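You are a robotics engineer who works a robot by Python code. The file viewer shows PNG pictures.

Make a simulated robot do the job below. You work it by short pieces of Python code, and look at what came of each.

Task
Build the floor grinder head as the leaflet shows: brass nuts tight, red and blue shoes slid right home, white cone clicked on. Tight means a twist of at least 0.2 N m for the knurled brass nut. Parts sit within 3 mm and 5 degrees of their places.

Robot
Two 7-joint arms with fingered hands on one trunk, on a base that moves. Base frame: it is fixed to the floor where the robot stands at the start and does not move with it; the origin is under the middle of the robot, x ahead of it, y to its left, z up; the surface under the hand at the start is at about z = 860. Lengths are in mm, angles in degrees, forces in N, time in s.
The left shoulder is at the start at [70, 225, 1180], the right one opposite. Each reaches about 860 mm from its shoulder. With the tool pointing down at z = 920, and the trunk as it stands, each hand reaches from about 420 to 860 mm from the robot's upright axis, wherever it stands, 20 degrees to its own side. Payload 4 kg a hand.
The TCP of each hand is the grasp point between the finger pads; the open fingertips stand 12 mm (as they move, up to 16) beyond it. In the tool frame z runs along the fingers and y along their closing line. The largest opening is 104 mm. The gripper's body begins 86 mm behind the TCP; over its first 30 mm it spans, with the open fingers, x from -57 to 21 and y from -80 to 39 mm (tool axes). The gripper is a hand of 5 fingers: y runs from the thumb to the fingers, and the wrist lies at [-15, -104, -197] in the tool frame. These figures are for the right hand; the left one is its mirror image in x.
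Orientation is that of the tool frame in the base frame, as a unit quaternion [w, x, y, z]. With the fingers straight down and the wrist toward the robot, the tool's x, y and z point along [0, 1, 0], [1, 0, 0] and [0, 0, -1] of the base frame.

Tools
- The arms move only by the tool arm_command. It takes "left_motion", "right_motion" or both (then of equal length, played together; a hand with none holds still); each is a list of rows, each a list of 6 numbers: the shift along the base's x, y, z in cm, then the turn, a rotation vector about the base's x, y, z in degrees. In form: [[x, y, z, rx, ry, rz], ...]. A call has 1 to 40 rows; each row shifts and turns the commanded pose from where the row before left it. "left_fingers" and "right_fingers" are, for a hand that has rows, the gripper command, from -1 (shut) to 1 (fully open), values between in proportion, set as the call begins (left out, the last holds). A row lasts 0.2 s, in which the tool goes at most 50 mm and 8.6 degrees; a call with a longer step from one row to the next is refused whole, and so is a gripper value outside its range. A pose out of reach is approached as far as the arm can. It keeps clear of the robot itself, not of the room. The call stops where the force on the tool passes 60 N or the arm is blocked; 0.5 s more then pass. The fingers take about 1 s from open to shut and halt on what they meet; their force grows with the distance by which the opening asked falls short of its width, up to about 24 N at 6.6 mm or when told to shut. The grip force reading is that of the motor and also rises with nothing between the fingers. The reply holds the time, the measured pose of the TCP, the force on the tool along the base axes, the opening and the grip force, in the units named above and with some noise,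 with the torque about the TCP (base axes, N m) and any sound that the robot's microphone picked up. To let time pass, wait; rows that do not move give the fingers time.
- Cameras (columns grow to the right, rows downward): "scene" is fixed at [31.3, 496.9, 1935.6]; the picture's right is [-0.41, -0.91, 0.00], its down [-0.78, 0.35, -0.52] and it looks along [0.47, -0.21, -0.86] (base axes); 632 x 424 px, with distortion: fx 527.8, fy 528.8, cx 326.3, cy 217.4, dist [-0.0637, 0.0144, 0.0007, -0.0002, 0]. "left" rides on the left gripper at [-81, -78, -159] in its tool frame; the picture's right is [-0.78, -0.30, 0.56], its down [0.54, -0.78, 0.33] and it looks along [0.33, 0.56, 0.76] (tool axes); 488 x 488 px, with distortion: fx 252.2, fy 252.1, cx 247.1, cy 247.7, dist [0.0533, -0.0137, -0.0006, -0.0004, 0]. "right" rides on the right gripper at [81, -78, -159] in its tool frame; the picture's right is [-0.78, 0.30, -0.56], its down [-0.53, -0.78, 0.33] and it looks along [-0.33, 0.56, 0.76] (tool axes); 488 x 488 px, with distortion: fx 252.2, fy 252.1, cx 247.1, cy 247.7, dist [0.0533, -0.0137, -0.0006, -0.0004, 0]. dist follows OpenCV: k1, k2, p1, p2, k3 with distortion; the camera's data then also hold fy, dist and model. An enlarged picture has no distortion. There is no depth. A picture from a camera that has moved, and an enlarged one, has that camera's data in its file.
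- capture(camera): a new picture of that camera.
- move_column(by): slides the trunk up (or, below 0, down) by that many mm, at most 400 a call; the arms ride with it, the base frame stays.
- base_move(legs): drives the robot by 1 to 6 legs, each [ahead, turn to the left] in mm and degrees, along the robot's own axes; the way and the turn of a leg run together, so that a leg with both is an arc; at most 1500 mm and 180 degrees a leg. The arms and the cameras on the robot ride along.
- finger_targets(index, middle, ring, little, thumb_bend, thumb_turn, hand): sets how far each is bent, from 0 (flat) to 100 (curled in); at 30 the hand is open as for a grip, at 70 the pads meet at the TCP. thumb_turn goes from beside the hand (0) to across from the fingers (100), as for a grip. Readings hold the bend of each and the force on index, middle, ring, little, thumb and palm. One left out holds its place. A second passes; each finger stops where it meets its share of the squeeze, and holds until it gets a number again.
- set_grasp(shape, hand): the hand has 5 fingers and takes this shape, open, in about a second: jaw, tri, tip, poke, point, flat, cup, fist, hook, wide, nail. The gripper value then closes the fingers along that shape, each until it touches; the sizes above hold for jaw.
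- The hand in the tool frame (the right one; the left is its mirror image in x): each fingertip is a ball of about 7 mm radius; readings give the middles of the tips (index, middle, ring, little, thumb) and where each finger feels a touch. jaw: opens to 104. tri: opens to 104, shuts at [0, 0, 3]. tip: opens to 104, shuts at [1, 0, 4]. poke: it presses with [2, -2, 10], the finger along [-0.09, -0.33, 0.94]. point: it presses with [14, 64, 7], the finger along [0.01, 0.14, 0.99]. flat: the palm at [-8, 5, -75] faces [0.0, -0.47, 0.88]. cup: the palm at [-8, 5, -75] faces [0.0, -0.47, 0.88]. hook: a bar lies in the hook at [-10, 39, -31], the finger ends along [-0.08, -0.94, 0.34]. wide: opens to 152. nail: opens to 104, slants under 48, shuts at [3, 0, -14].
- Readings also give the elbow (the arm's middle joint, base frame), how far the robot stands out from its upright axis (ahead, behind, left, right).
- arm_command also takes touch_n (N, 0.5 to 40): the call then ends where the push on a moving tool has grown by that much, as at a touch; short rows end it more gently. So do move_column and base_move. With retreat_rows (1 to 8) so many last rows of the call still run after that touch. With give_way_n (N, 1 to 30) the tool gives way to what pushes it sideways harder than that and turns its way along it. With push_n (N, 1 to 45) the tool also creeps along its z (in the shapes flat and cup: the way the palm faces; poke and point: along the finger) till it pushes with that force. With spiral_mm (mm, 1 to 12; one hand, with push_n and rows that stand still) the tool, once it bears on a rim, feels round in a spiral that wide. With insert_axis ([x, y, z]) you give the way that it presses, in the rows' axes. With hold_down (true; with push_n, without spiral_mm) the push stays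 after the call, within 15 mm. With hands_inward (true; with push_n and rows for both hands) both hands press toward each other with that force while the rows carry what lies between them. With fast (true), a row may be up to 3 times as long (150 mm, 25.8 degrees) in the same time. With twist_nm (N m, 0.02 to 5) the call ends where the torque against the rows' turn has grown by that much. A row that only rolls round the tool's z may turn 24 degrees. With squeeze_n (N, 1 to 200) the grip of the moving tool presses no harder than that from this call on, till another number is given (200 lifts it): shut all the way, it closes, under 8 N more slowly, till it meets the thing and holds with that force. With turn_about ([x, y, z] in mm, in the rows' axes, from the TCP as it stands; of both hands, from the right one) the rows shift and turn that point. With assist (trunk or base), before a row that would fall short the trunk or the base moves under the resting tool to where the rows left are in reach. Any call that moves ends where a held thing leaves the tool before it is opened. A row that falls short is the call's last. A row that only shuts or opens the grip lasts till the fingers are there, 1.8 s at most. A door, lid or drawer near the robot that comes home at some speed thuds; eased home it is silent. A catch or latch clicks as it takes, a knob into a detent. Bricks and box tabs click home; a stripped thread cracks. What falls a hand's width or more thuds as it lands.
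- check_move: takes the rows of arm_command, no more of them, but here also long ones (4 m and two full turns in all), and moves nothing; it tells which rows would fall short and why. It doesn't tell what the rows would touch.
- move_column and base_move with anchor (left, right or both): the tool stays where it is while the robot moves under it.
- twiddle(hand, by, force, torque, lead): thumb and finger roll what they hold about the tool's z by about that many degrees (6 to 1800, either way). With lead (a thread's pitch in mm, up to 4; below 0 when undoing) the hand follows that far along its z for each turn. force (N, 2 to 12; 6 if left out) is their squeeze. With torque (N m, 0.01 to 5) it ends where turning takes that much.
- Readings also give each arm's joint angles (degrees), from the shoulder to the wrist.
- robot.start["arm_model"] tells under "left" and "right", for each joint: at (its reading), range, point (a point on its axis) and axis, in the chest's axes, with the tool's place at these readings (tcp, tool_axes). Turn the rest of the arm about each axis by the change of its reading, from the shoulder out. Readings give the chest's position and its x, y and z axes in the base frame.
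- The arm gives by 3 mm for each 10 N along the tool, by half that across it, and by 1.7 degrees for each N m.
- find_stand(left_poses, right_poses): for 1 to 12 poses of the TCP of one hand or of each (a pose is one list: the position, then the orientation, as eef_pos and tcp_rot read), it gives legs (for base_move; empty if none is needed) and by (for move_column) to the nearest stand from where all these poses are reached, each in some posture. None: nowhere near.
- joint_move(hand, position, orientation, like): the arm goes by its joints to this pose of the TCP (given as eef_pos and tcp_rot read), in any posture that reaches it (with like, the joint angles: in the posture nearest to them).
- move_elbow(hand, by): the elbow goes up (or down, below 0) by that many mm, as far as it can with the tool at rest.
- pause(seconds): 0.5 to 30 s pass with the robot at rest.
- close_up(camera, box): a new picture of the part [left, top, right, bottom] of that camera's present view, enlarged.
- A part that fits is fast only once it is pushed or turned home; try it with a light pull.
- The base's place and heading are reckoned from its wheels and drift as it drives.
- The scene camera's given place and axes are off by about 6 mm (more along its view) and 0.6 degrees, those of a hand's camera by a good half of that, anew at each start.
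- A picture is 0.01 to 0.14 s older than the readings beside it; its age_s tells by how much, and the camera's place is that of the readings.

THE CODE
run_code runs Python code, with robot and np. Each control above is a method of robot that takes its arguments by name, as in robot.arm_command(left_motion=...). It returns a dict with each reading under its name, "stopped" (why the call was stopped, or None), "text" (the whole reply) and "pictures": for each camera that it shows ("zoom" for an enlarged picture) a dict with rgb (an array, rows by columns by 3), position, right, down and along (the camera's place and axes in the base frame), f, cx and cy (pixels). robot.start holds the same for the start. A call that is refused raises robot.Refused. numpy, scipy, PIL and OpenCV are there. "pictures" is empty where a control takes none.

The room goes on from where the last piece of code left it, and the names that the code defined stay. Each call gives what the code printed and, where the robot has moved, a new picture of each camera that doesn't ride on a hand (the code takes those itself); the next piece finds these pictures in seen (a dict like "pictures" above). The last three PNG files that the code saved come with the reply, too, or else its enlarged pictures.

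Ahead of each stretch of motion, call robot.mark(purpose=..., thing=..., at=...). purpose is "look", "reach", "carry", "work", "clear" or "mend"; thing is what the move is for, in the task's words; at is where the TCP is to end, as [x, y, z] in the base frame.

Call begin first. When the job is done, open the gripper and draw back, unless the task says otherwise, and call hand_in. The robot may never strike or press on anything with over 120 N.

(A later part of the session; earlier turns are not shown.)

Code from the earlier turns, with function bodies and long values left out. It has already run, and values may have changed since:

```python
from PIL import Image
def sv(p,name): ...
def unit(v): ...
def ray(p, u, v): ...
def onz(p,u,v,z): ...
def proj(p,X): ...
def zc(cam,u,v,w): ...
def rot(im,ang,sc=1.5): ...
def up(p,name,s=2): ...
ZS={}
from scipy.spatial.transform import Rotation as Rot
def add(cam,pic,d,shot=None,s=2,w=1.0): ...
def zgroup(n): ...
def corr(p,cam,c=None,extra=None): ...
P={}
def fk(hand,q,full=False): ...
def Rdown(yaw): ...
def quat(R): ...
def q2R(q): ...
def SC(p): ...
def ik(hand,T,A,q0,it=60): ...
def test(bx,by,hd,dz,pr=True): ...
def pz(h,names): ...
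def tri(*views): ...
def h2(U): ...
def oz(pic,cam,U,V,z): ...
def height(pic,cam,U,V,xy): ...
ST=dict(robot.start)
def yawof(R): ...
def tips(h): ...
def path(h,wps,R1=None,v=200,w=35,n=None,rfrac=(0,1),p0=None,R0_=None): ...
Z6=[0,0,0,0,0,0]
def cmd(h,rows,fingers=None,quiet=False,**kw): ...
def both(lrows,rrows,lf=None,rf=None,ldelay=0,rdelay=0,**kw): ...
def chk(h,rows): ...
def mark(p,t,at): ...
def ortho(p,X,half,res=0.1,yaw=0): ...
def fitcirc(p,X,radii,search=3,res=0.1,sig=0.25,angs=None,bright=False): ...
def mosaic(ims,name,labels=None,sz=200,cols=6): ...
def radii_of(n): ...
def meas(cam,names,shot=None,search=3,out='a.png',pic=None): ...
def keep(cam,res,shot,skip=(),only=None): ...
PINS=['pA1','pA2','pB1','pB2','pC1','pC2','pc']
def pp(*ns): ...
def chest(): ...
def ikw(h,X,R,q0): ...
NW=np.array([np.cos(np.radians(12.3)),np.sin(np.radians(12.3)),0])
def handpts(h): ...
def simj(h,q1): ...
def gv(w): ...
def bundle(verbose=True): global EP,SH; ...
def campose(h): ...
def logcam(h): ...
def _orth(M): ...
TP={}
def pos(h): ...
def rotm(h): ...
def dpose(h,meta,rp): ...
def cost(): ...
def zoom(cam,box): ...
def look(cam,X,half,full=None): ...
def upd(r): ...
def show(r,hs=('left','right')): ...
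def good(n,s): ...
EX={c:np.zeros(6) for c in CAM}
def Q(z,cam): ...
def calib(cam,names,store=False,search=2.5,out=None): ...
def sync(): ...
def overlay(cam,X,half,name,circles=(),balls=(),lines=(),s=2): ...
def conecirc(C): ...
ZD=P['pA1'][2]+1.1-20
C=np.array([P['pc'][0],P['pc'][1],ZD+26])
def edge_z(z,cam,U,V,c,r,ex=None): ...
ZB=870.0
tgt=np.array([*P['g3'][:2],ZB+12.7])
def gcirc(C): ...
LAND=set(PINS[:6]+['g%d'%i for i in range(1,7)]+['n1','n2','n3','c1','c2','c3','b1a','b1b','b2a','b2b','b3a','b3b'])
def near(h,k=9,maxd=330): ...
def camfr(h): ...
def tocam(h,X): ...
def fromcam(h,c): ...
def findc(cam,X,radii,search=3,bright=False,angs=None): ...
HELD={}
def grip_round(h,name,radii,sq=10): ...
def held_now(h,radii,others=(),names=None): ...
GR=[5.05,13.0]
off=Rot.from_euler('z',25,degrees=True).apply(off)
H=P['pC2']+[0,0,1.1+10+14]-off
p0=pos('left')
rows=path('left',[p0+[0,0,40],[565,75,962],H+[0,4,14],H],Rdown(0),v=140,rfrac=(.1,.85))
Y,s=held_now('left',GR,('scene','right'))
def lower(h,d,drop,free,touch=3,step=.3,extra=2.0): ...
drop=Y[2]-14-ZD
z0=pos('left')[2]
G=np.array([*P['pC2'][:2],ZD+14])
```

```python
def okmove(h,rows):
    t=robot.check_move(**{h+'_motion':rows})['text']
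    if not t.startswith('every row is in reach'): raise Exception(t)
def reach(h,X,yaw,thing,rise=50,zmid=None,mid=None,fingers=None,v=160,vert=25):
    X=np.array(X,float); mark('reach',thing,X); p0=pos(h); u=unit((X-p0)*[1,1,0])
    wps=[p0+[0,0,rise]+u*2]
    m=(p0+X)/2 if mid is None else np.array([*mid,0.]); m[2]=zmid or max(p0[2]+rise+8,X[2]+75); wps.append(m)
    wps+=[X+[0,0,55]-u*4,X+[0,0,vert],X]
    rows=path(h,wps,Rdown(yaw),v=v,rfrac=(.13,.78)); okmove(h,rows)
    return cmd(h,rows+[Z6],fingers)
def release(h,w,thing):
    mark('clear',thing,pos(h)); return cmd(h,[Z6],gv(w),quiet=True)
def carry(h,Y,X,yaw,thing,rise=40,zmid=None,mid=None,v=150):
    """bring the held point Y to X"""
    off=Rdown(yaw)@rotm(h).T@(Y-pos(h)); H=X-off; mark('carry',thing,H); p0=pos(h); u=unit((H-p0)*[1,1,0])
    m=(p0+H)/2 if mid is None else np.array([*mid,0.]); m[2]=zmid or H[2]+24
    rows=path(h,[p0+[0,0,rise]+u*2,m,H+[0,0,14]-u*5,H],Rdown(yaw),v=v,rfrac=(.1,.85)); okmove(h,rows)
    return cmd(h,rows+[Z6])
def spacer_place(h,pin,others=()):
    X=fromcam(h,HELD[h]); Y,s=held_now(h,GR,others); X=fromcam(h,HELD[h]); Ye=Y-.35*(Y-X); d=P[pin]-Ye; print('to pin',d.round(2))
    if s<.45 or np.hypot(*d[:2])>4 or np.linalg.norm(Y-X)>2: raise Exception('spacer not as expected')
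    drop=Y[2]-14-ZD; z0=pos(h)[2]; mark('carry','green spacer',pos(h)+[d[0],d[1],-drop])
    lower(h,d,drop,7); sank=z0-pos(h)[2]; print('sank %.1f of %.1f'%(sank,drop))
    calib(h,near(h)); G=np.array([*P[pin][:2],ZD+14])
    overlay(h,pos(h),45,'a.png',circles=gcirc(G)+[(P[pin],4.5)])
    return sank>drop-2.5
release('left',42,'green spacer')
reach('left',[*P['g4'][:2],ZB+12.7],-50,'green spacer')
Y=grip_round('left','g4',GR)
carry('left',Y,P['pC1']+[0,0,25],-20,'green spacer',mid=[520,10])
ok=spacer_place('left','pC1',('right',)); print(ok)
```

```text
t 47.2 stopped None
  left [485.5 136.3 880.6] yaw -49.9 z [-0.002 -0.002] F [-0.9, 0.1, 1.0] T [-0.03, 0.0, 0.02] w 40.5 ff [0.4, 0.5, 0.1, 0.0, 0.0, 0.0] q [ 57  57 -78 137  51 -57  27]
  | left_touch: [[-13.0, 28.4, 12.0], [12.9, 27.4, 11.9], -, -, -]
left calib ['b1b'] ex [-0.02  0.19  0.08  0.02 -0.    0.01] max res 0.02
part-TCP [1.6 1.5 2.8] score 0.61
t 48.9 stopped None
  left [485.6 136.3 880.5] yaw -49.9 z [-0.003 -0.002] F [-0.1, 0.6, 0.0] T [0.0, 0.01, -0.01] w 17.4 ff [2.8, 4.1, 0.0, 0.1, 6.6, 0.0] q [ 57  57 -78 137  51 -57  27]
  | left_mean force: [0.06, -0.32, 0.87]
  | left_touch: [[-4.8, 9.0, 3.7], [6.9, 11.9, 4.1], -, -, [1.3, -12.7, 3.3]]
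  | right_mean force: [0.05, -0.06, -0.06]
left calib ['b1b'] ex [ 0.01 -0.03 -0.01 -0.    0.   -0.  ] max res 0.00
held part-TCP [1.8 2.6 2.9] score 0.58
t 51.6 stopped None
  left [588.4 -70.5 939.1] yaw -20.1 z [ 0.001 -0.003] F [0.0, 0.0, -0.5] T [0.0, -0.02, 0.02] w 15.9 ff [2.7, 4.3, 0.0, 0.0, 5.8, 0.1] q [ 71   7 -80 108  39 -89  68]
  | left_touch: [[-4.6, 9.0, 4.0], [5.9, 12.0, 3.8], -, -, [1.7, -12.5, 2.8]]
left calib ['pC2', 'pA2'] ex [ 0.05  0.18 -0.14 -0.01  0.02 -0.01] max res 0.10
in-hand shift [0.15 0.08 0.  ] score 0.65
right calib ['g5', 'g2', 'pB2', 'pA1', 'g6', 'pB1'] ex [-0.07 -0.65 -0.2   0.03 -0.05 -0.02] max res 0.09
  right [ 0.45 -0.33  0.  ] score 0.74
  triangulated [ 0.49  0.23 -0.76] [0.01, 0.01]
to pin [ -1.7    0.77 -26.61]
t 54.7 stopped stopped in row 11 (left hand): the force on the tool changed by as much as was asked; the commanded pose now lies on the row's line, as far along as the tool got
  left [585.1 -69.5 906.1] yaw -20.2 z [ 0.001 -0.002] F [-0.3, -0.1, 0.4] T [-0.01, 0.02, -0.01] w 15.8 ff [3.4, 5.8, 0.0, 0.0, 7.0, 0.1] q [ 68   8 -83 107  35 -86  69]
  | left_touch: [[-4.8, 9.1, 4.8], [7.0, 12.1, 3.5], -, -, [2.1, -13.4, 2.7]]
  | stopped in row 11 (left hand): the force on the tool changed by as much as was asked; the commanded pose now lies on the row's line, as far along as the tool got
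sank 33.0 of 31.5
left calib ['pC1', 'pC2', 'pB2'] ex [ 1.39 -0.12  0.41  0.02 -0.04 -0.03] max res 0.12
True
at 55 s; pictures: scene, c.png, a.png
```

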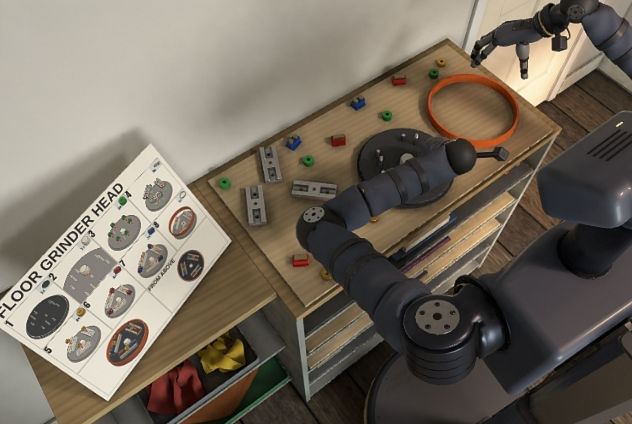

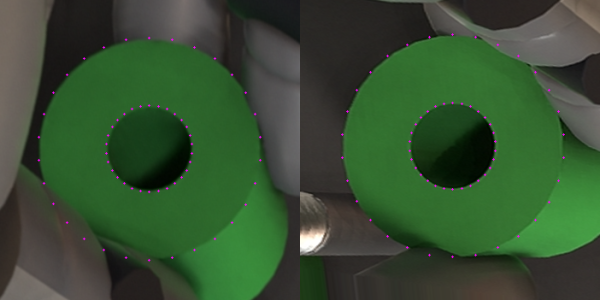

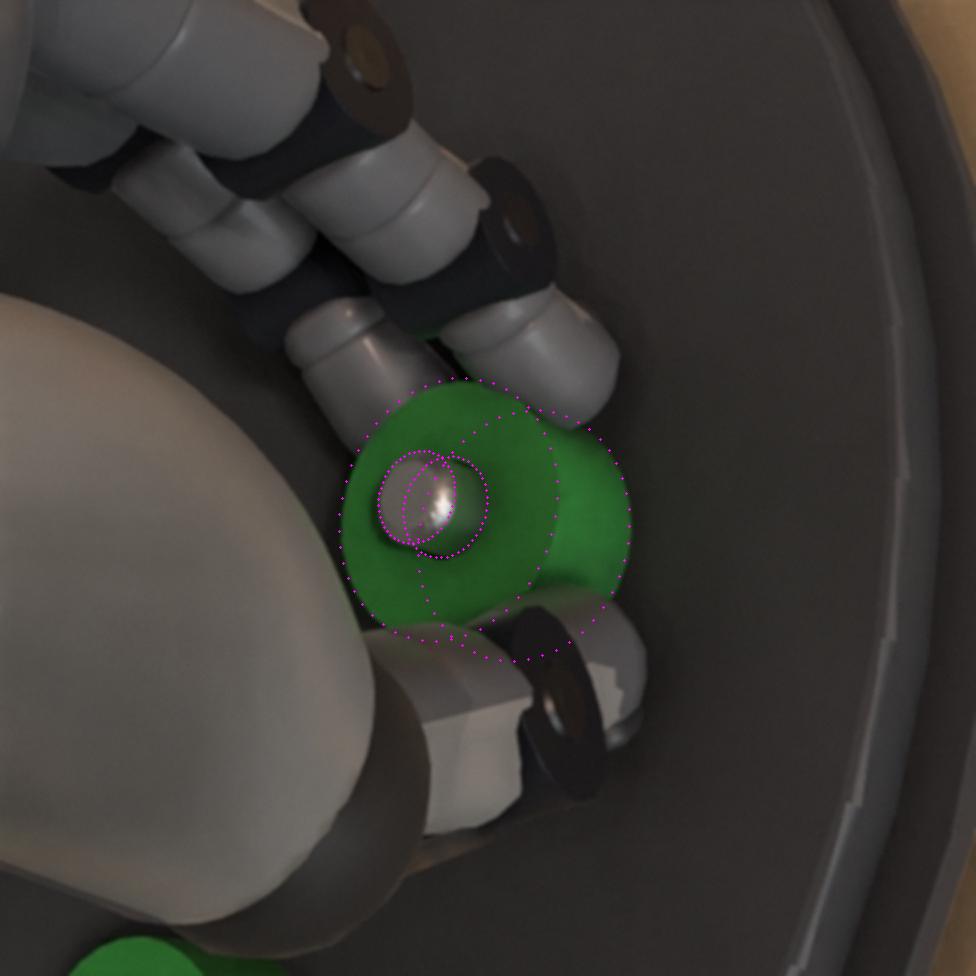

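```python
def tpos(h):
    o=TP[h][2]['position']; return pos(h)+EX[h][:3]+np.cross(np.radians(EX[h][3:]),pos(h)-o)
release('left',42,'green spacer')
calib('left',near('left')); print(pos('left'),tpos('left'))
R=rotm('left'); p=pos('left')
L=[(p+R@[-8,y,10],p+R@[-8,y,-90]) for y in (40,50,60)]+[(p+R@[-8,-y,10],p+R@[-8,-y,-90]) for y in (40,)]+[(p+R@[-8,-50,z],p+R@[-8,70,z]) for z in (0,-30,-60)]
overlay('right',p+[0,0,45],75,'a.png',lines=L)
for nm,pic,U,V,z in [('cabBL',ZS['g1'],130,451,859),('cabback',ZS['g1'],915,0,859),('cabback2',ZS['back2'],835,0,859),('cabback3',ZS['back1'],0,528,859),('boardback3',ZS['back1'],0,605,869.4),('boardBL',ZS['g1'],309,437,869.4)]:
    X=oz(pic,'scene',U,V,z); print(nm,X.round(1),round(X@NW,1))
print({n:round(P[n]@NW) for n in ['g1','b2a','b2b','b3a','b3b','r3a','r3c','n3','g6','c2']})
overlay('right',[930,-60,880],70,'b.png',lines=[(NW*n+[0,0,z]+np.array([-NW[1],NW[0],0])*-330,NW*n+[0,0,z]+np.array([-NW[1],NW[0],0])*-180) for n,z in [(895,869.4),(925,859)]]);
```

```text
left calib ['pC1', 'pC2'] ex [-0.42 -0.54 -0.52 -0.08  0.05  0.02] max res 0.12
[586.1 -69.  907.7] [585.53243684 -69.73360541 907.02227598]
cabBL [841.7 472.4 859. ] 923.0
cabback [884.9 278.9 859. ] 924.0
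cabback2 [1013.1 -316.4  859. ] 922.5
cabback3 [889.5 259.9 859. ] 924.5
boardback3 [858.8 271.  869.4] 896.8
boardBL [821.5 437.7 869.4] 895.9
{'g1': 858, 'b2a': 857, 'b2b': 863, 'b3a': 865, 'b3b': 865, 'r3a': 875, 'r3c': 854, 'n3': 844, 'g6': 823, 'c2': 837}
at 56 s; pictures: scene, a.png, b.png
```

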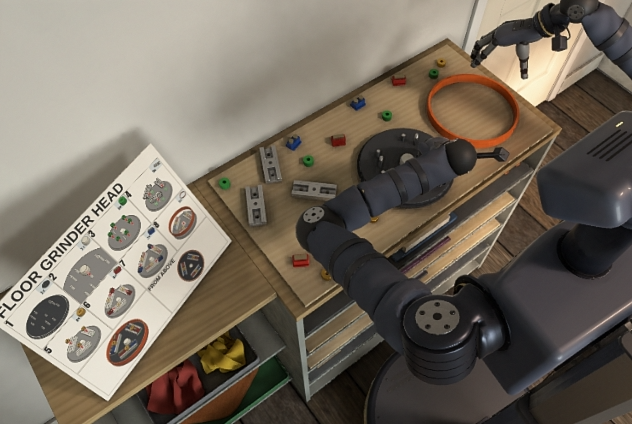

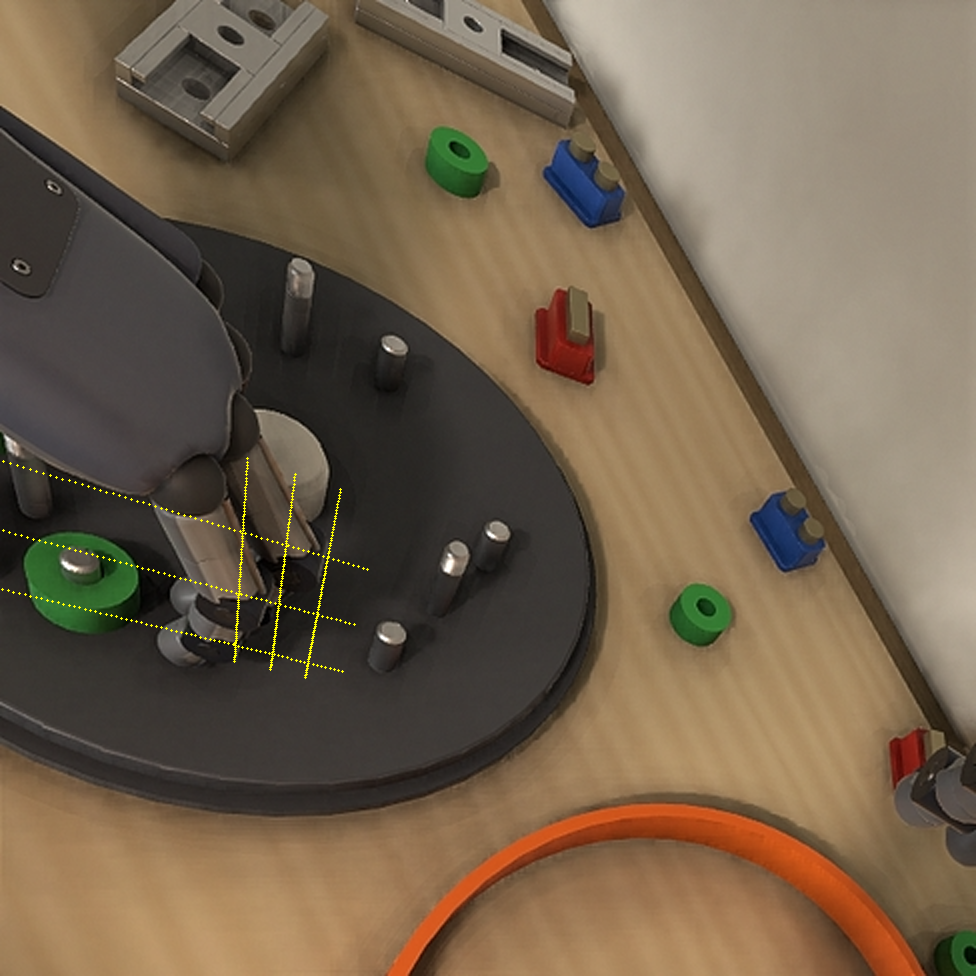

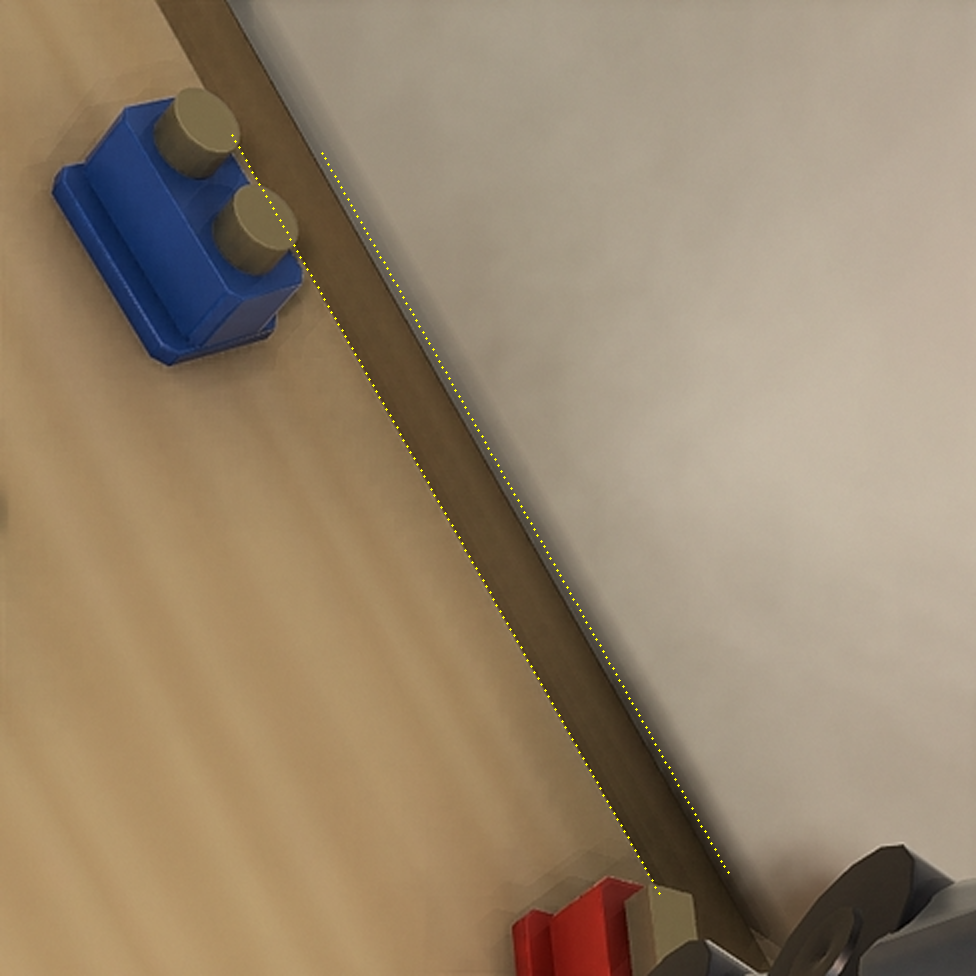

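```python
_path=path
def path(h,wps,R1=None,**kw):
    kw.setdefault('p0',tpos(h)); return _path(h,wps,R1,**kw)
def carry(h,Y,X,yaw,thing,rise=40,zmid=None,mid=None,v=150):
    p0=tpos(h); off=Rdown(yaw)@rotm(h).T@(Y-p0); H=X-off; mark('carry',thing,H); u=unit((H-p0)*[1,1,0])
    m=(p0+H)/2 if mid is None else np.array([*mid,0.]); m[2]=zmid or H[2]+24
    rows=path(h,[p0+[0,0,rise]+u*2,m,H+[0,0,14]-u*5,H],Rdown(yaw),v=v,rfrac=(.1,.85)); okmove(h,rows)
    return cmd(h,rows+[Z6])
def release(h,w,thing):
    mark('clear',thing,pos(h)); r=cmd(h,[Z6],gv(w),quiet=True); calib(h,near(h)); return r
def where(n,cams=('scene','left','right')):
    rad,br=radii_of(n)
    for c in cams:
        Y,s,v,z=findc(c,P[n],rad,3,br)
        if Y is not None and good(n,s): print(n,'seen by',c,(Y-P[n])[:2].round(1)); return True
    print(n,'NOT confirmed'); return False
assert where('g2')
ZGR=882.8
reach('left',[*P['g2'][:2],ZGR],-55,'green spacer',rise=55)
Y=grip_round('left','g2',GR)
carry('left',Y,P['pA1']+[0,0,25],-65,'green spacer',mid=[742,105])
ok=spacer_place('left','pA1',('right',)); print(ok)
```

```text
g2 seen by scene [0.  0.1]
t 59.7 stopped None
  left [767.1 191.6 882.8] yaw -54.5 z [0.001 0.003] F [-0.1, 0.3, -0.3] T [0.01, 0.0, 0.04] w 42.2 ff [0.0, 0.0, 0.0, 0.1, 0.0, 0.0] q [ 67  31 -66  68  86 -60 -31]
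left calib ['c3', 'c2', 'pA1'] ex [-0.11 -0.82 -0.59  0.05 -0.01 -0.  ] max res 0.25
part-TCP [-0.6 -2.5  0.6] score 0.66
t 61.2 stopped None
  left [766.2 191.  883.3] yaw -54.4 z [0.003 0.005] F [-1.2, -0.5, -1.1] T [-0.01, 0.0, 0.0] w 18.5 ff [4.2, 3.7, 0.1, 0.0, 8.0, 0.0] q [ 67  31 -66  68  85 -60 -31]
  | left_mean force: [-0.05, 0.02, -0.12]
  | left_touch: [[-6.5, 9.1, 4.4], [6.8, 9.6, 3.8], -, -, [1.5, -12.9, 3.8]]
  | right_mean force: [-0.06, -0.1, 0.1]
left calib ['c3', 'c2', 'pA1'] ex [ 0.65 -0.81 -0.87 -0.03 -0.01  0.01] max res 0.13
held part-TCP [-0.   0.6  0.1] score 0.62
t 63.3 stopped None
  left [696.9  30.9 939.9] yaw -65.3 z [-0.003 -0.003] F [-0.6, -0.8, -0.7] T [-0.02, -0.01, -0.03] w 17.9 ff [4.6, 4.3, 0.0, 0.1, 8.8, 0.0] q [ 72  22 -71  84  80 -64 -14]
  | left_touch: [[-6.1, 8.7, 3.8], [6.1, 9.8, 3.9], -, -, [-0.5, -13.0, 2.9]]
left calib ['pA2', 'pB1', 'pB2', 'pC2', 'pC1'] ex [ 0.66 -0.66 -0.19 -0.   -0.02  0.01] max res 0.08
in-hand shift [ 0.52 -0.85  0.  ] score 0.65
right calib ['g5', 'pC1', 'pA2', 'pB2', 'g6', 'pB1'] ex [ 0.08 -0.68 -0.21  0.   -0.02 -0.02] max res 0.18
  right [-0.08  1.27  0.  ] score 0.58
  triangulated [-0.54  0.23  0.94] [0.07, 0.07]
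to pin [ -1.86   0.94 -25.49]
t 65.8 stopped None
  left [694.2  32.6 907.9] yaw -65.4 z [-0.002 -0.003] F [1.3, -0.3, 0.8] T [0.0, 0.01, 0.01] w 17.8 ff [4.8, 5.2, 0.0, 0.0, 8.9, 0.1] q [ 69  22 -72  83  79 -61 -15]
  | left_touch: [[-6.5, 8.6, 3.8], [7.2, 9.6, 4.3], -, -, [-0.2, -12.2, 3.6]]
sank 32.0 of 30.4
left calib ['pA1', 'pA2', 'pB1', 'pC2', 'pB2', 'pC1'] ex [ 1.69 -1.2   0.24  0.   -0.    0.01] max res 0.10
True
at 66 s; pictures: scene, c.png, a.png
```

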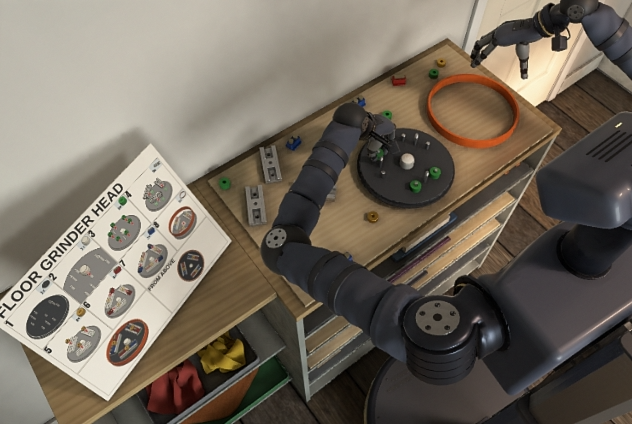

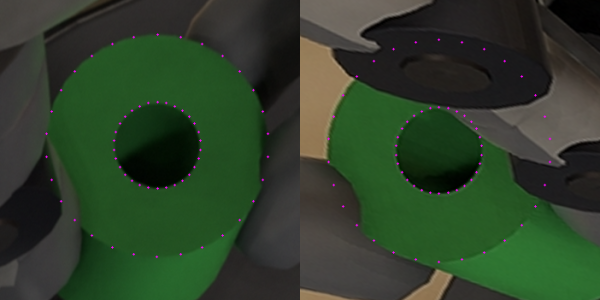

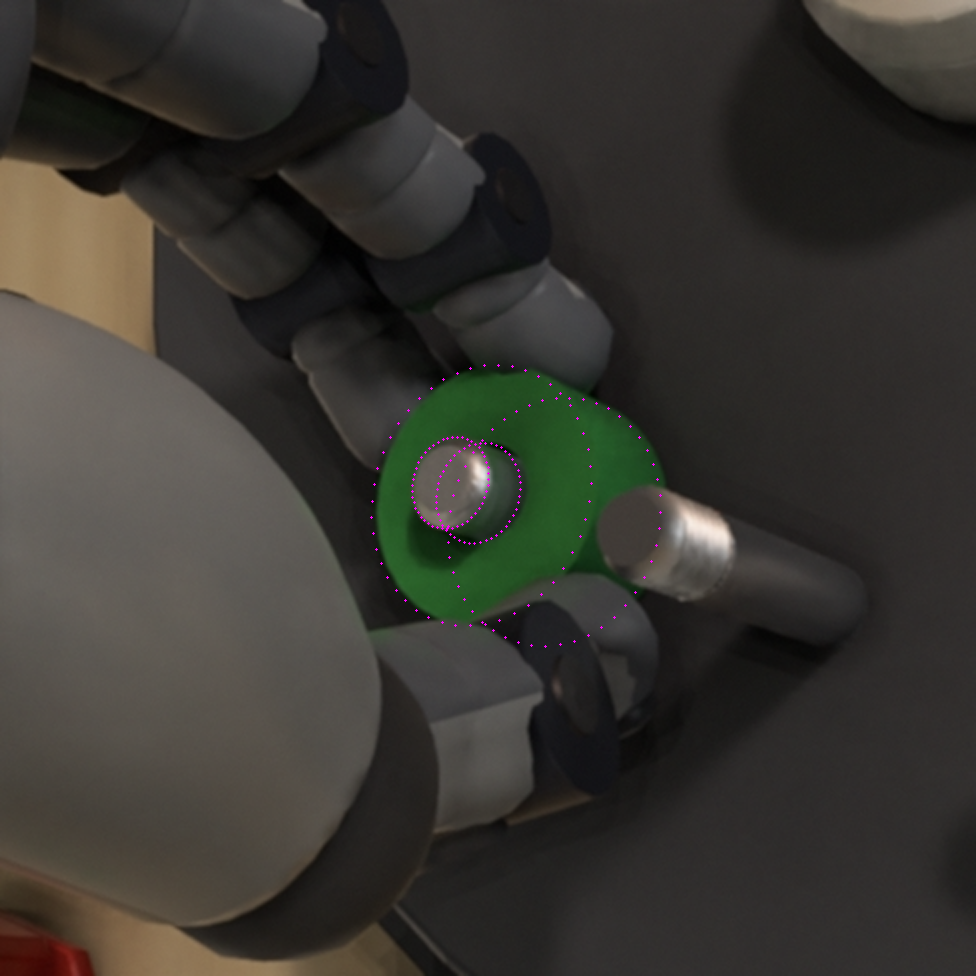

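```python
release('left',41,'green spacer')
assert where('g1')
reach('left',[*P['g1'][:2],ZGR],0,'green spacer',rise=55,mid=[745,215],v=170)
print(ST['left_elbow'])
Y=grip_round('left','g1',GR)
carry('left',Y,P['pA2']+[0,0,25],-80,'green spacer',mid=[700,225],v=170)
ok=spacer_place('left','pA2',('right',)); print(ok)
```

```text
left calib ['pA1', 'pA2', 'pB1', 'pC2', 'pB2', 'pC1'] ex [ 1.53 -1.09 -0.41  0.02 -0.    0.01] max res 0.09
g1 seen by scene [ 0.  -0.1]
t 71.4 stopped None
  left [790.6 401.5 884. ] yaw 0.0 z [-0.001  0.001] F [1.4, -0.2, -0.5] T [-0.01, 0.01, 0.01] w 41.4 ff [0.1, 0.0, 0.1, 0.0, 0.0, 0.1] q [ 66  46 -66  69  61 -54  18]
[382.7, 477.9, 1089.2]
left calib ['c1', 'c2'] ex [-0.84  0.91  0.16  0.04  0.04  0.06] max res 0.13
part-TCP [-0.3  1.3 -0.6] score 0.61
t 73.1 stopped None
  left [790.6 401.4 884.3] yaw 0.0 z [-0.     0.001] F [0.7, -0.4, 0.1] T [-0.04, -0.02, 0.0] w 17.7 ff [4.4, 4.2, 0.0, 0.0, 8.8, 0.0] q [ 66  46 -66  69  61 -54  19]
  | left_mean force: [0.12, 0.04, 0.2]
  | left_touch: [[-5.9, 9.5, 3.9], [8.3, 9.8, 4.6], -, -, [1.0, -13.0, 2.6]]
  | right_mean force: [-0.05, 0.18, -0.04]
left calib ['c1', 'c2', 'b2a'] ex [-0.31  0.8  -0.34  0.06  0.04  0.06] max res 0.11
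held part-TCP [-0.7  2.7 -0.9] score 0.55
t 76.7 stopped None
  left [632.5  48.3 939.9] yaw -80.1 z [-0.001 -0.002] F [-0.4, 0.0, 1.0] T [0.01, 0.0, -0.03] w 16.2 ff [4.3, 4.1, 0.1, 0.1, 8.5, 0.0] q [ 69  28 -69  95  88 -68 -25]
  | left_touch: [[-5.9, 8.5, 4.0], [7.2, 10.8, 4.3], -, -, [1.1, -12.7, 3.2]]
left calib ['n2', 'pB2'] ex [-0.08 -0.07 -0.28  0.01  0.03  0.05] max res 0.05
in-hand shift [0.05 0.4  0.  ] score 0.60
right calib ['g5', 'pC1', 'pB2', 'pA1', 'g6', 'pB1'] ex [ 0.02 -0.58 -0.07  0.01 -0.04 -0.02] max res 0.16
  right [3.   0.05 0.  ] score 0.34
to pin [  0.59   2.68 -23.75]
t 78.2 stopped stopped in row 5 (left hand): the force on the tool changed by as much as was asked; the commanded pose now lies on the row's line, as far along as the tool got
  left [633.1  54.3 930.4] yaw -80.0 z [-0.002 -0.004] F [-0.1, -0.5, 1.1] T [-0.02, 0.0, 0.0] w 16.2 ff [4.6, 4.5, 0.0, 0.1, 8.9, 0.0] q [ 68  29 -69  95  87 -67 -26]
  | left_touch: [[-5.8, 8.1, 3.6], [8.3, 9.3, 4.0], -, -, [0.7, -13.1, 2.7]]
  | stopped in row 5 (left hand): the force on the tool changed by as much as was asked; the commanded pose now lies on the row's line, as far along as the tool got
sank 9.5 of 28.6
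left calib ['n2', 'pB2'] ex [ 0.31 -1.08 -0.37 -0.03 -0.01  0.02] max res 0.11
False
at 78 s; pictures: scene, c.png, a.png
```

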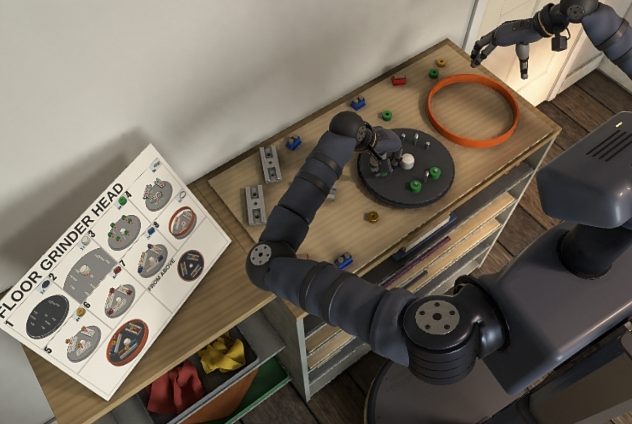

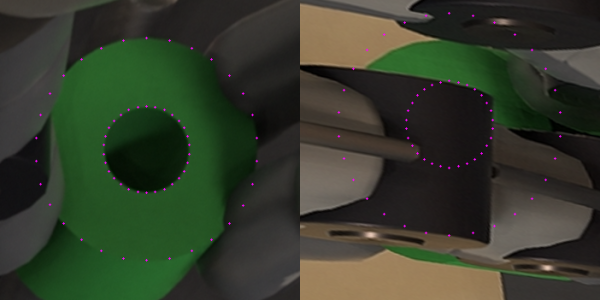

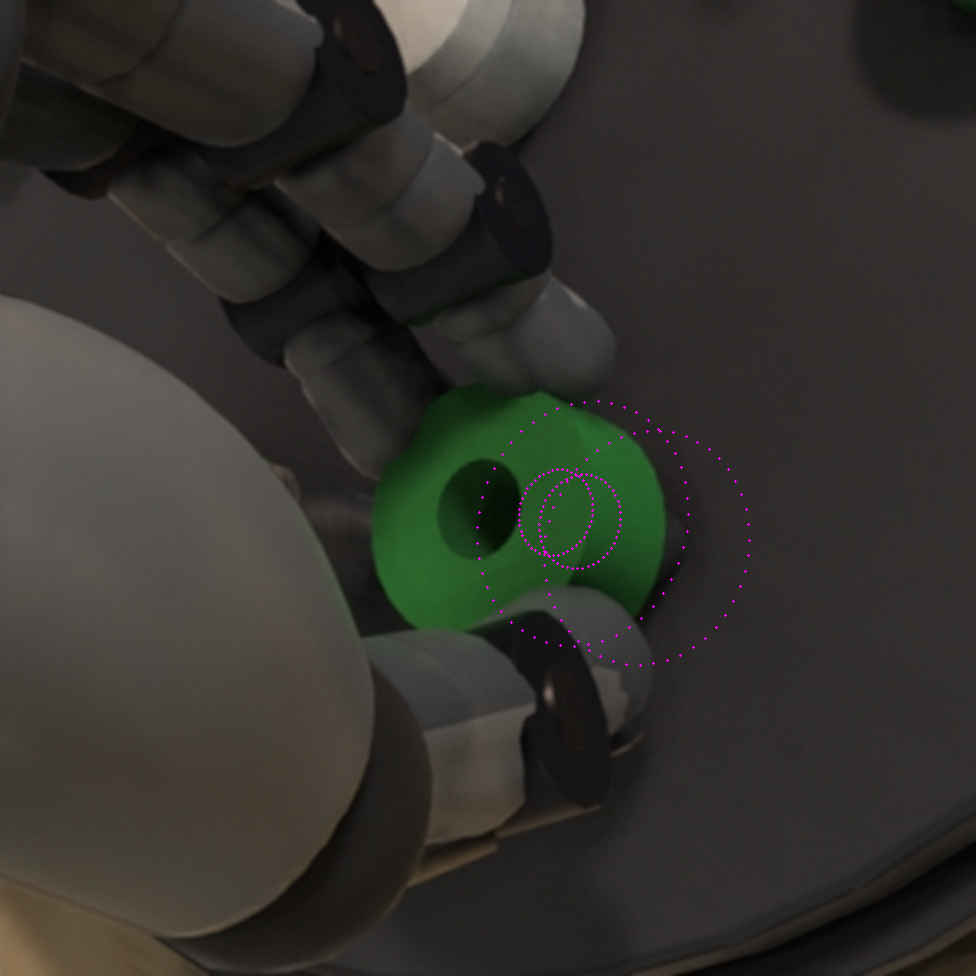

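```python
m=meas('left',PINS[:6]+['n2'],search=2.5,out='b.png')
Y,s=held_now('left',GR,('scene',)); print(P['pA2']-Y)
```

```text
left pA1[2.  1.9] pA2[0.7 2.8] pB1[ 0.8 -0.9] pB2[-0.2  0.8] pC1[-0.6  1. ] pC2[-0.6  1.3] n2[-0.3  1.3]
left calib ['n2', 'pB2'] ex [ 0.31 -1.08 -0.37 -0.03 -0.01  0.02] max res 0.11
in-hand shift [0.25 0.48 0.  ] score 0.60
  scene [-0.9 -3.3  0. ] score 0.24
[ -0.67764253  -2.37968964 -14.26329752]
at 78 s; pictures: b.png, c.png
```

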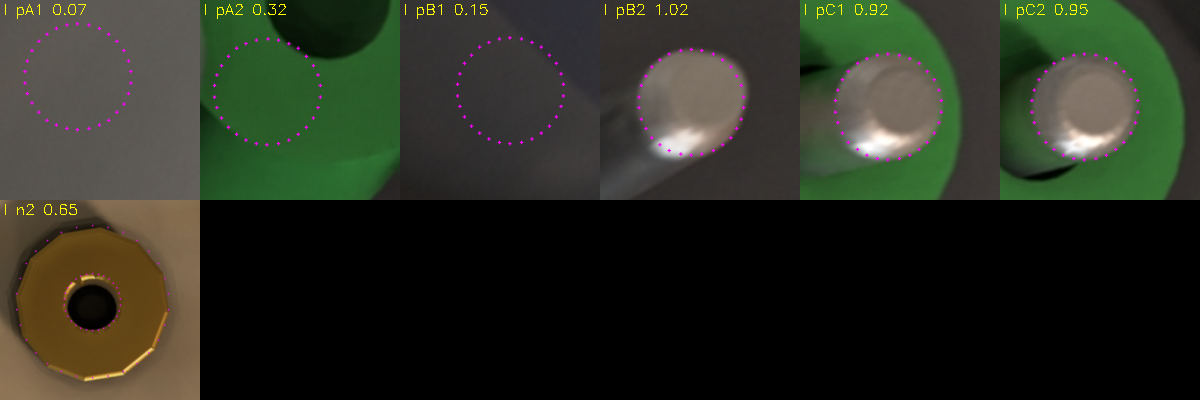

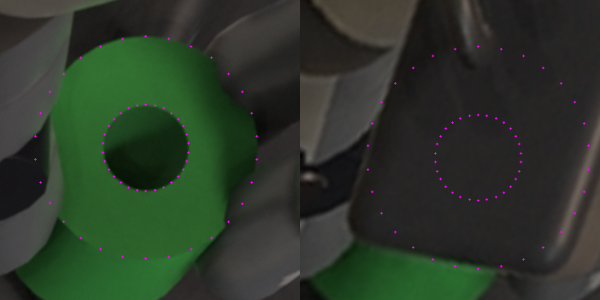

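```python
def good(n,s): return s>{'p':.85,'g':.55,'n':.5,'c':.68,'b':.55}.get(n[0],.6)
Y,s=held_now('left',GR); d=P['pA2']-Y; print(d)
drop=Y[2]-14-ZD; z0=pos('left')[2]; mark('mend','green spacer',pos('left')+[d[0],d[1],-drop])
rows=[[d[0]/20,d[1]/20,.05,0,0,0],[d[0]/20,d[1]/20,0,0,0,0]]+[[0,0,-.15,0,0,0]]*2+[[0,0,-(drop-.5)/60,0,0,0]]*6
r=cmd('left',rows,touch_n=3.5); print('sank',z0-pos('left')[2],drop)
calib('left',near('left')); G=np.array([*P['pA2'][:2],ZD+14])
overlay('left',pos('left'),45,'a.png',circles=gcirc(G)+[(P['pA2'],4.5)]);
```

```text
left calib ['pC2', 'n2', 'pC1', 'pB2'] ex [ 0.54 -1.37 -0.17  0.02  0.04  0.05] max res 0.18
in-hand shift [0.25 0.48 0.  ] score 0.60
[ -0.79352068  -2.2625454  -14.32384321]
t 80.5 stopped None
  left [633.   52.6 908.6] yaw -80.0 z [-0.002 -0.006] F [0.3, -1.5, 2.0] T [0.0, -0.03, -0.04] w 16.7 ff [5.7, 4.8, 0.1, 0.0, 8.9, 0.0] q [ 66  29 -70  94  86 -65 -27]
  | left_touch: [[-6.3, 8.5, 4.6], [8.1, 9.2, 4.0], -, -, [2.2, -13.5, 3.2]]
sank 21.799999999999955 19.223843214408475
left calib ['pA2', 'pC2', 'n2', 'pC1', 'pB2'] ex [ 0.52 -2.16  0.77  0.05  0.03 -0.  ] max res 0.28
at 81 s; pictures: scene, c.png, a.png
```

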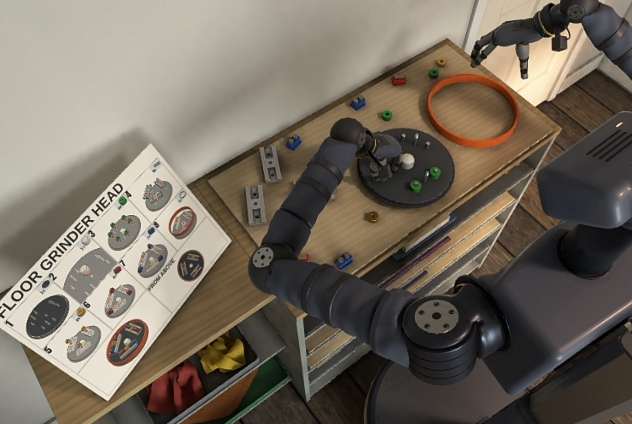

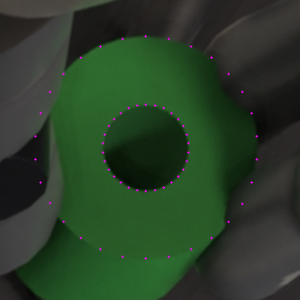

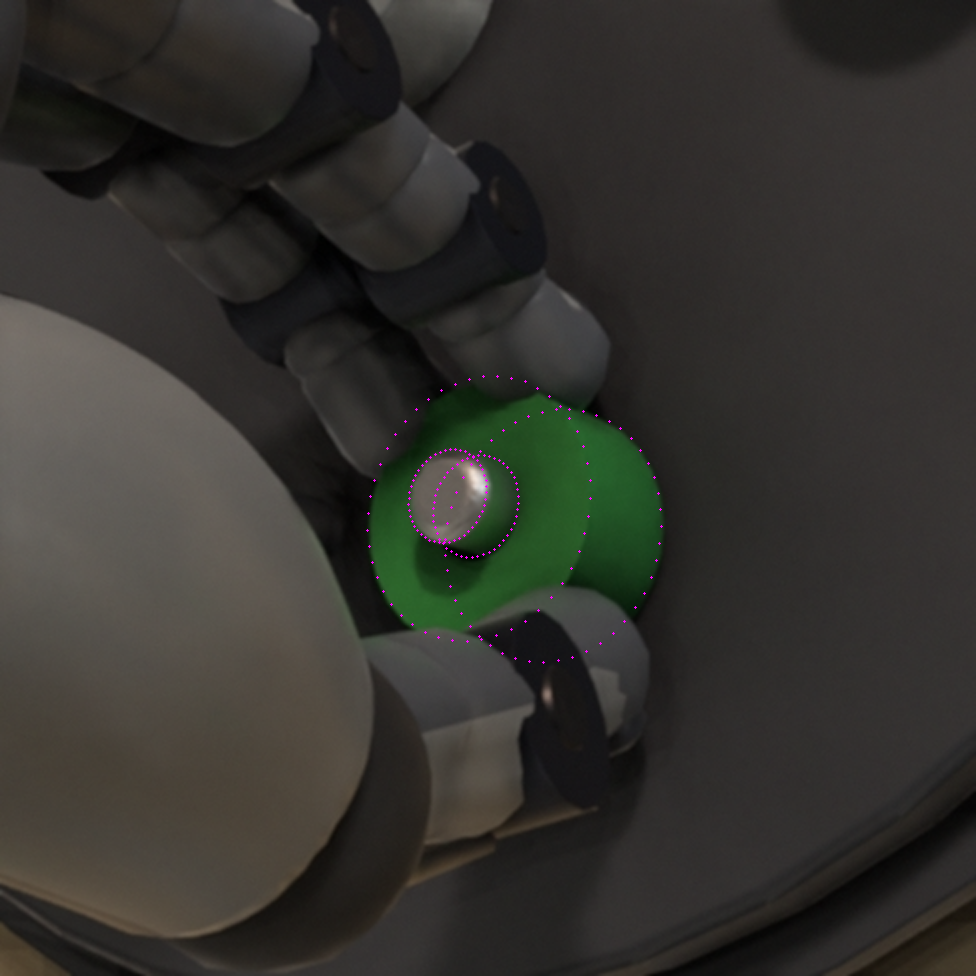

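```python
release('left',41,'green spacer')
def seq(h,poses):
    p=pos(h); y=yawof(rotm(h)); rows=[]
    for X,yw in poses:
        X=np.array(X,float); rows.append([*((X-p)/10).round(2).tolist(),0,0,round(float(yw-y),2)]); p=X;y=yw
    t=robot.check_move(**{h+'_motion':rows})['text']; return t.split('\n')[0]
def carr(n):
    a,b,c,d=[P[n+k] for k in 'abcd']; v=(a-d)+(b-c) if n!='c3' else (a-b)+(d-c)
    return np.degrees(np.arctan2(v[1],v[0]))
print({n:(P[n].round(1),carr(n)) for n in ('c1','c2','c3')})
SEAT={}
for k in 'ABC':
    a,b=P['p'+k+'1'],P['p'+k+'2']; m=(a+b)/2; v=a-b
    SEAT[k]=(m,np.degrees(np.arctan2(v[1],v[0]))); print(k,m.round(1),P['s'+k].round(1),SEAT[k][1])
def at(n,z): return [*P[n][:2],z]
up_=lambda: (pos('left')+[0,0,60],-80)
for c,yw in [('c3',-32),('c1',74),('c2',77),('c1',-106),('c2',-103)]:
    for k,y2 in [('A',-107.7),('A',72.3),('B',-47.7),('C',12.3)]:
        if abs(yw-y2)>130: continue
        print(c,yw,k,y2,seq('left',[up_(),(at(c,950),yw),(at(c,883),yw),(at(c,970),yw),(at('s'+k,975),y2),(at('s'+k,923),y2)])[:170])
print(seq('right',[(at('g5',950),10),(at('g5',883),10),(at('g5',950),10),(at('pB1',950),-5),(at('pB1',908),-5),(at('pB1',960),-5),(at('g6',950),0),(at('g6',883),0),(at('g6',960),0),(at('pB2',950),-10),(at('pB2',908),-10)]))
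```

```text
left calib ['pA2', 'pC2', 'n2', 'pC1', 'pB2'] ex [ 0.26 -1.89 -0.67  0.14  0.05 -0.01] max res 0.21
{'c1': (array([699.2, 356.2, 885. ]), np.float64(-15.771248684004991)), 'c2': (array([796.2, 279.5, 885. ]), np.float64(-13.135127056473078)), 'c3': (array([678.1, 213.4, 885. ]), np.float64(57.85543763108427))}
A [665.1  42.  915.2] [664.5  42.2 933.9] -17.67573215451016
B [689.4 -70.  915.2] [689.1 -69.7 933.9] 42.20525445779767
C [580.2 -35.1 915.2] [580.1 -34.7 933.9] -77.72745287325701
c3 -32 A -107.7 every row is in reach
c3 -32 A 72.3 every row is in reach
c3 -32 B -47.7 every row is in reach
c3 -32 C 12.3 every row is in reach
c1 74 A 72.3 every row is in reach
c1 74 B -47.7 every row is in reach
c1 74 C 12.3 every row is in reach
c2 77 A 72.3 every row is in reach
c2 77 B -47.7 every row is in reach
c2 77 C 12.3 every row is in reach
c1 -106 A -107.7 every row is in reach
c1 -106 B -47.7 every row is in reach
c1 -106 C 12.3 every row is in reach
c2 -103 A -107.7 left hand would fall short: row 2, 3, 4, 5 (row 2: the arm is stretched; short by 39.0 mm and 3.0 degrees; another posture of the arm reaches the last pose; with assist t
c2 -103 B -47.7 left hand would fall short: row 2, 3, 4 (row 2: the arm is stretched; short by 39.0 mm and 3.0 degrees; another posture of the arm reaches the last pose; with assist the 
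c2 -103 C 12.3 left hand would fall short: row 2, 3, 4 (row 2: the arm is stretched; short by 39.0 mm and 3.0 degrees; another posture of the arm reaches the last pose; with assist the 
every row is in reach
at 82 s; pictures: scene, 676_zoom.png, 677_zoom.png, 678_zoom.png
```

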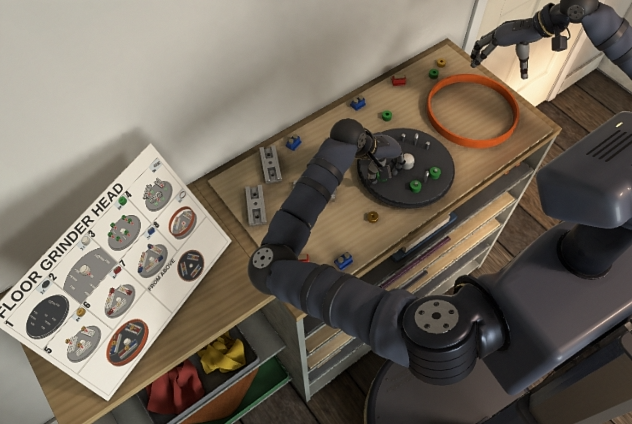

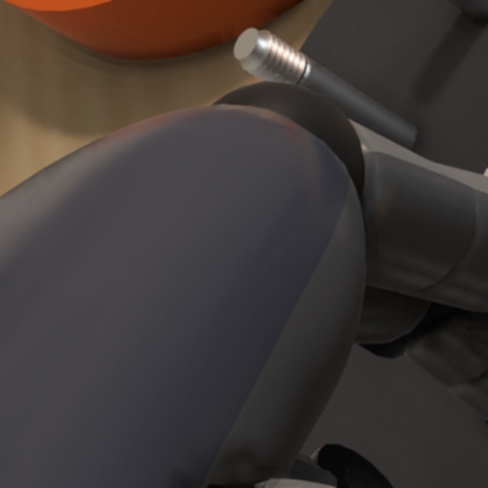

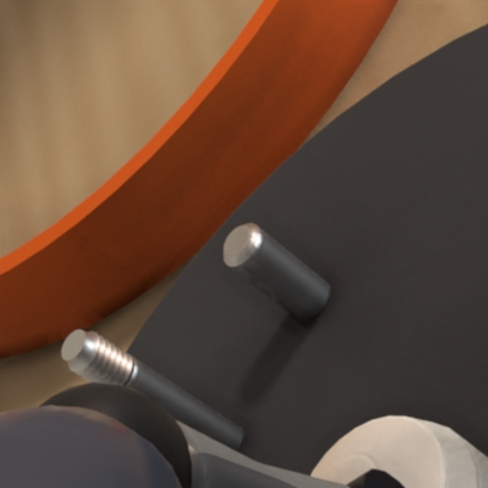

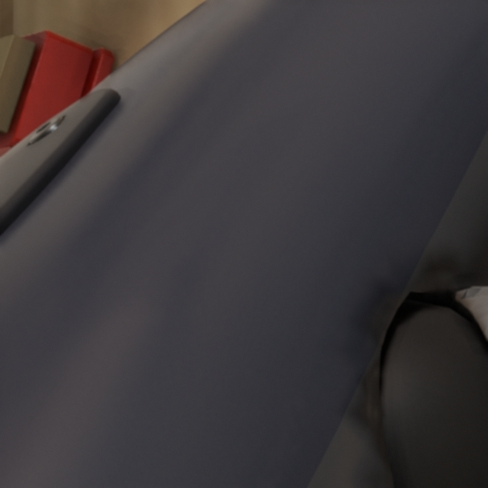

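```python
ZS['ring2']=zc('scene',474,110,120); up(ZS['ring2'],'a.png')
calib('right',[n for n in LAND if n[0] in 'pg'])
up(TP['right'][2],'b.png')
o=ortho(Q(ZS['ring2'],'scene'),np.array([745,-270,894.4]),170,0.35); Image.fromarray(o).save('c.png')
```

```text
right calib ['g5', 'pC1', 'pB2', 'pA1', 'g6', 'pB1'] ex [-0.07 -0.61  0.04  0.01 -0.03 -0.02] max res 0.16
at 82 s; pictures: a.png, b.png, c.png
```

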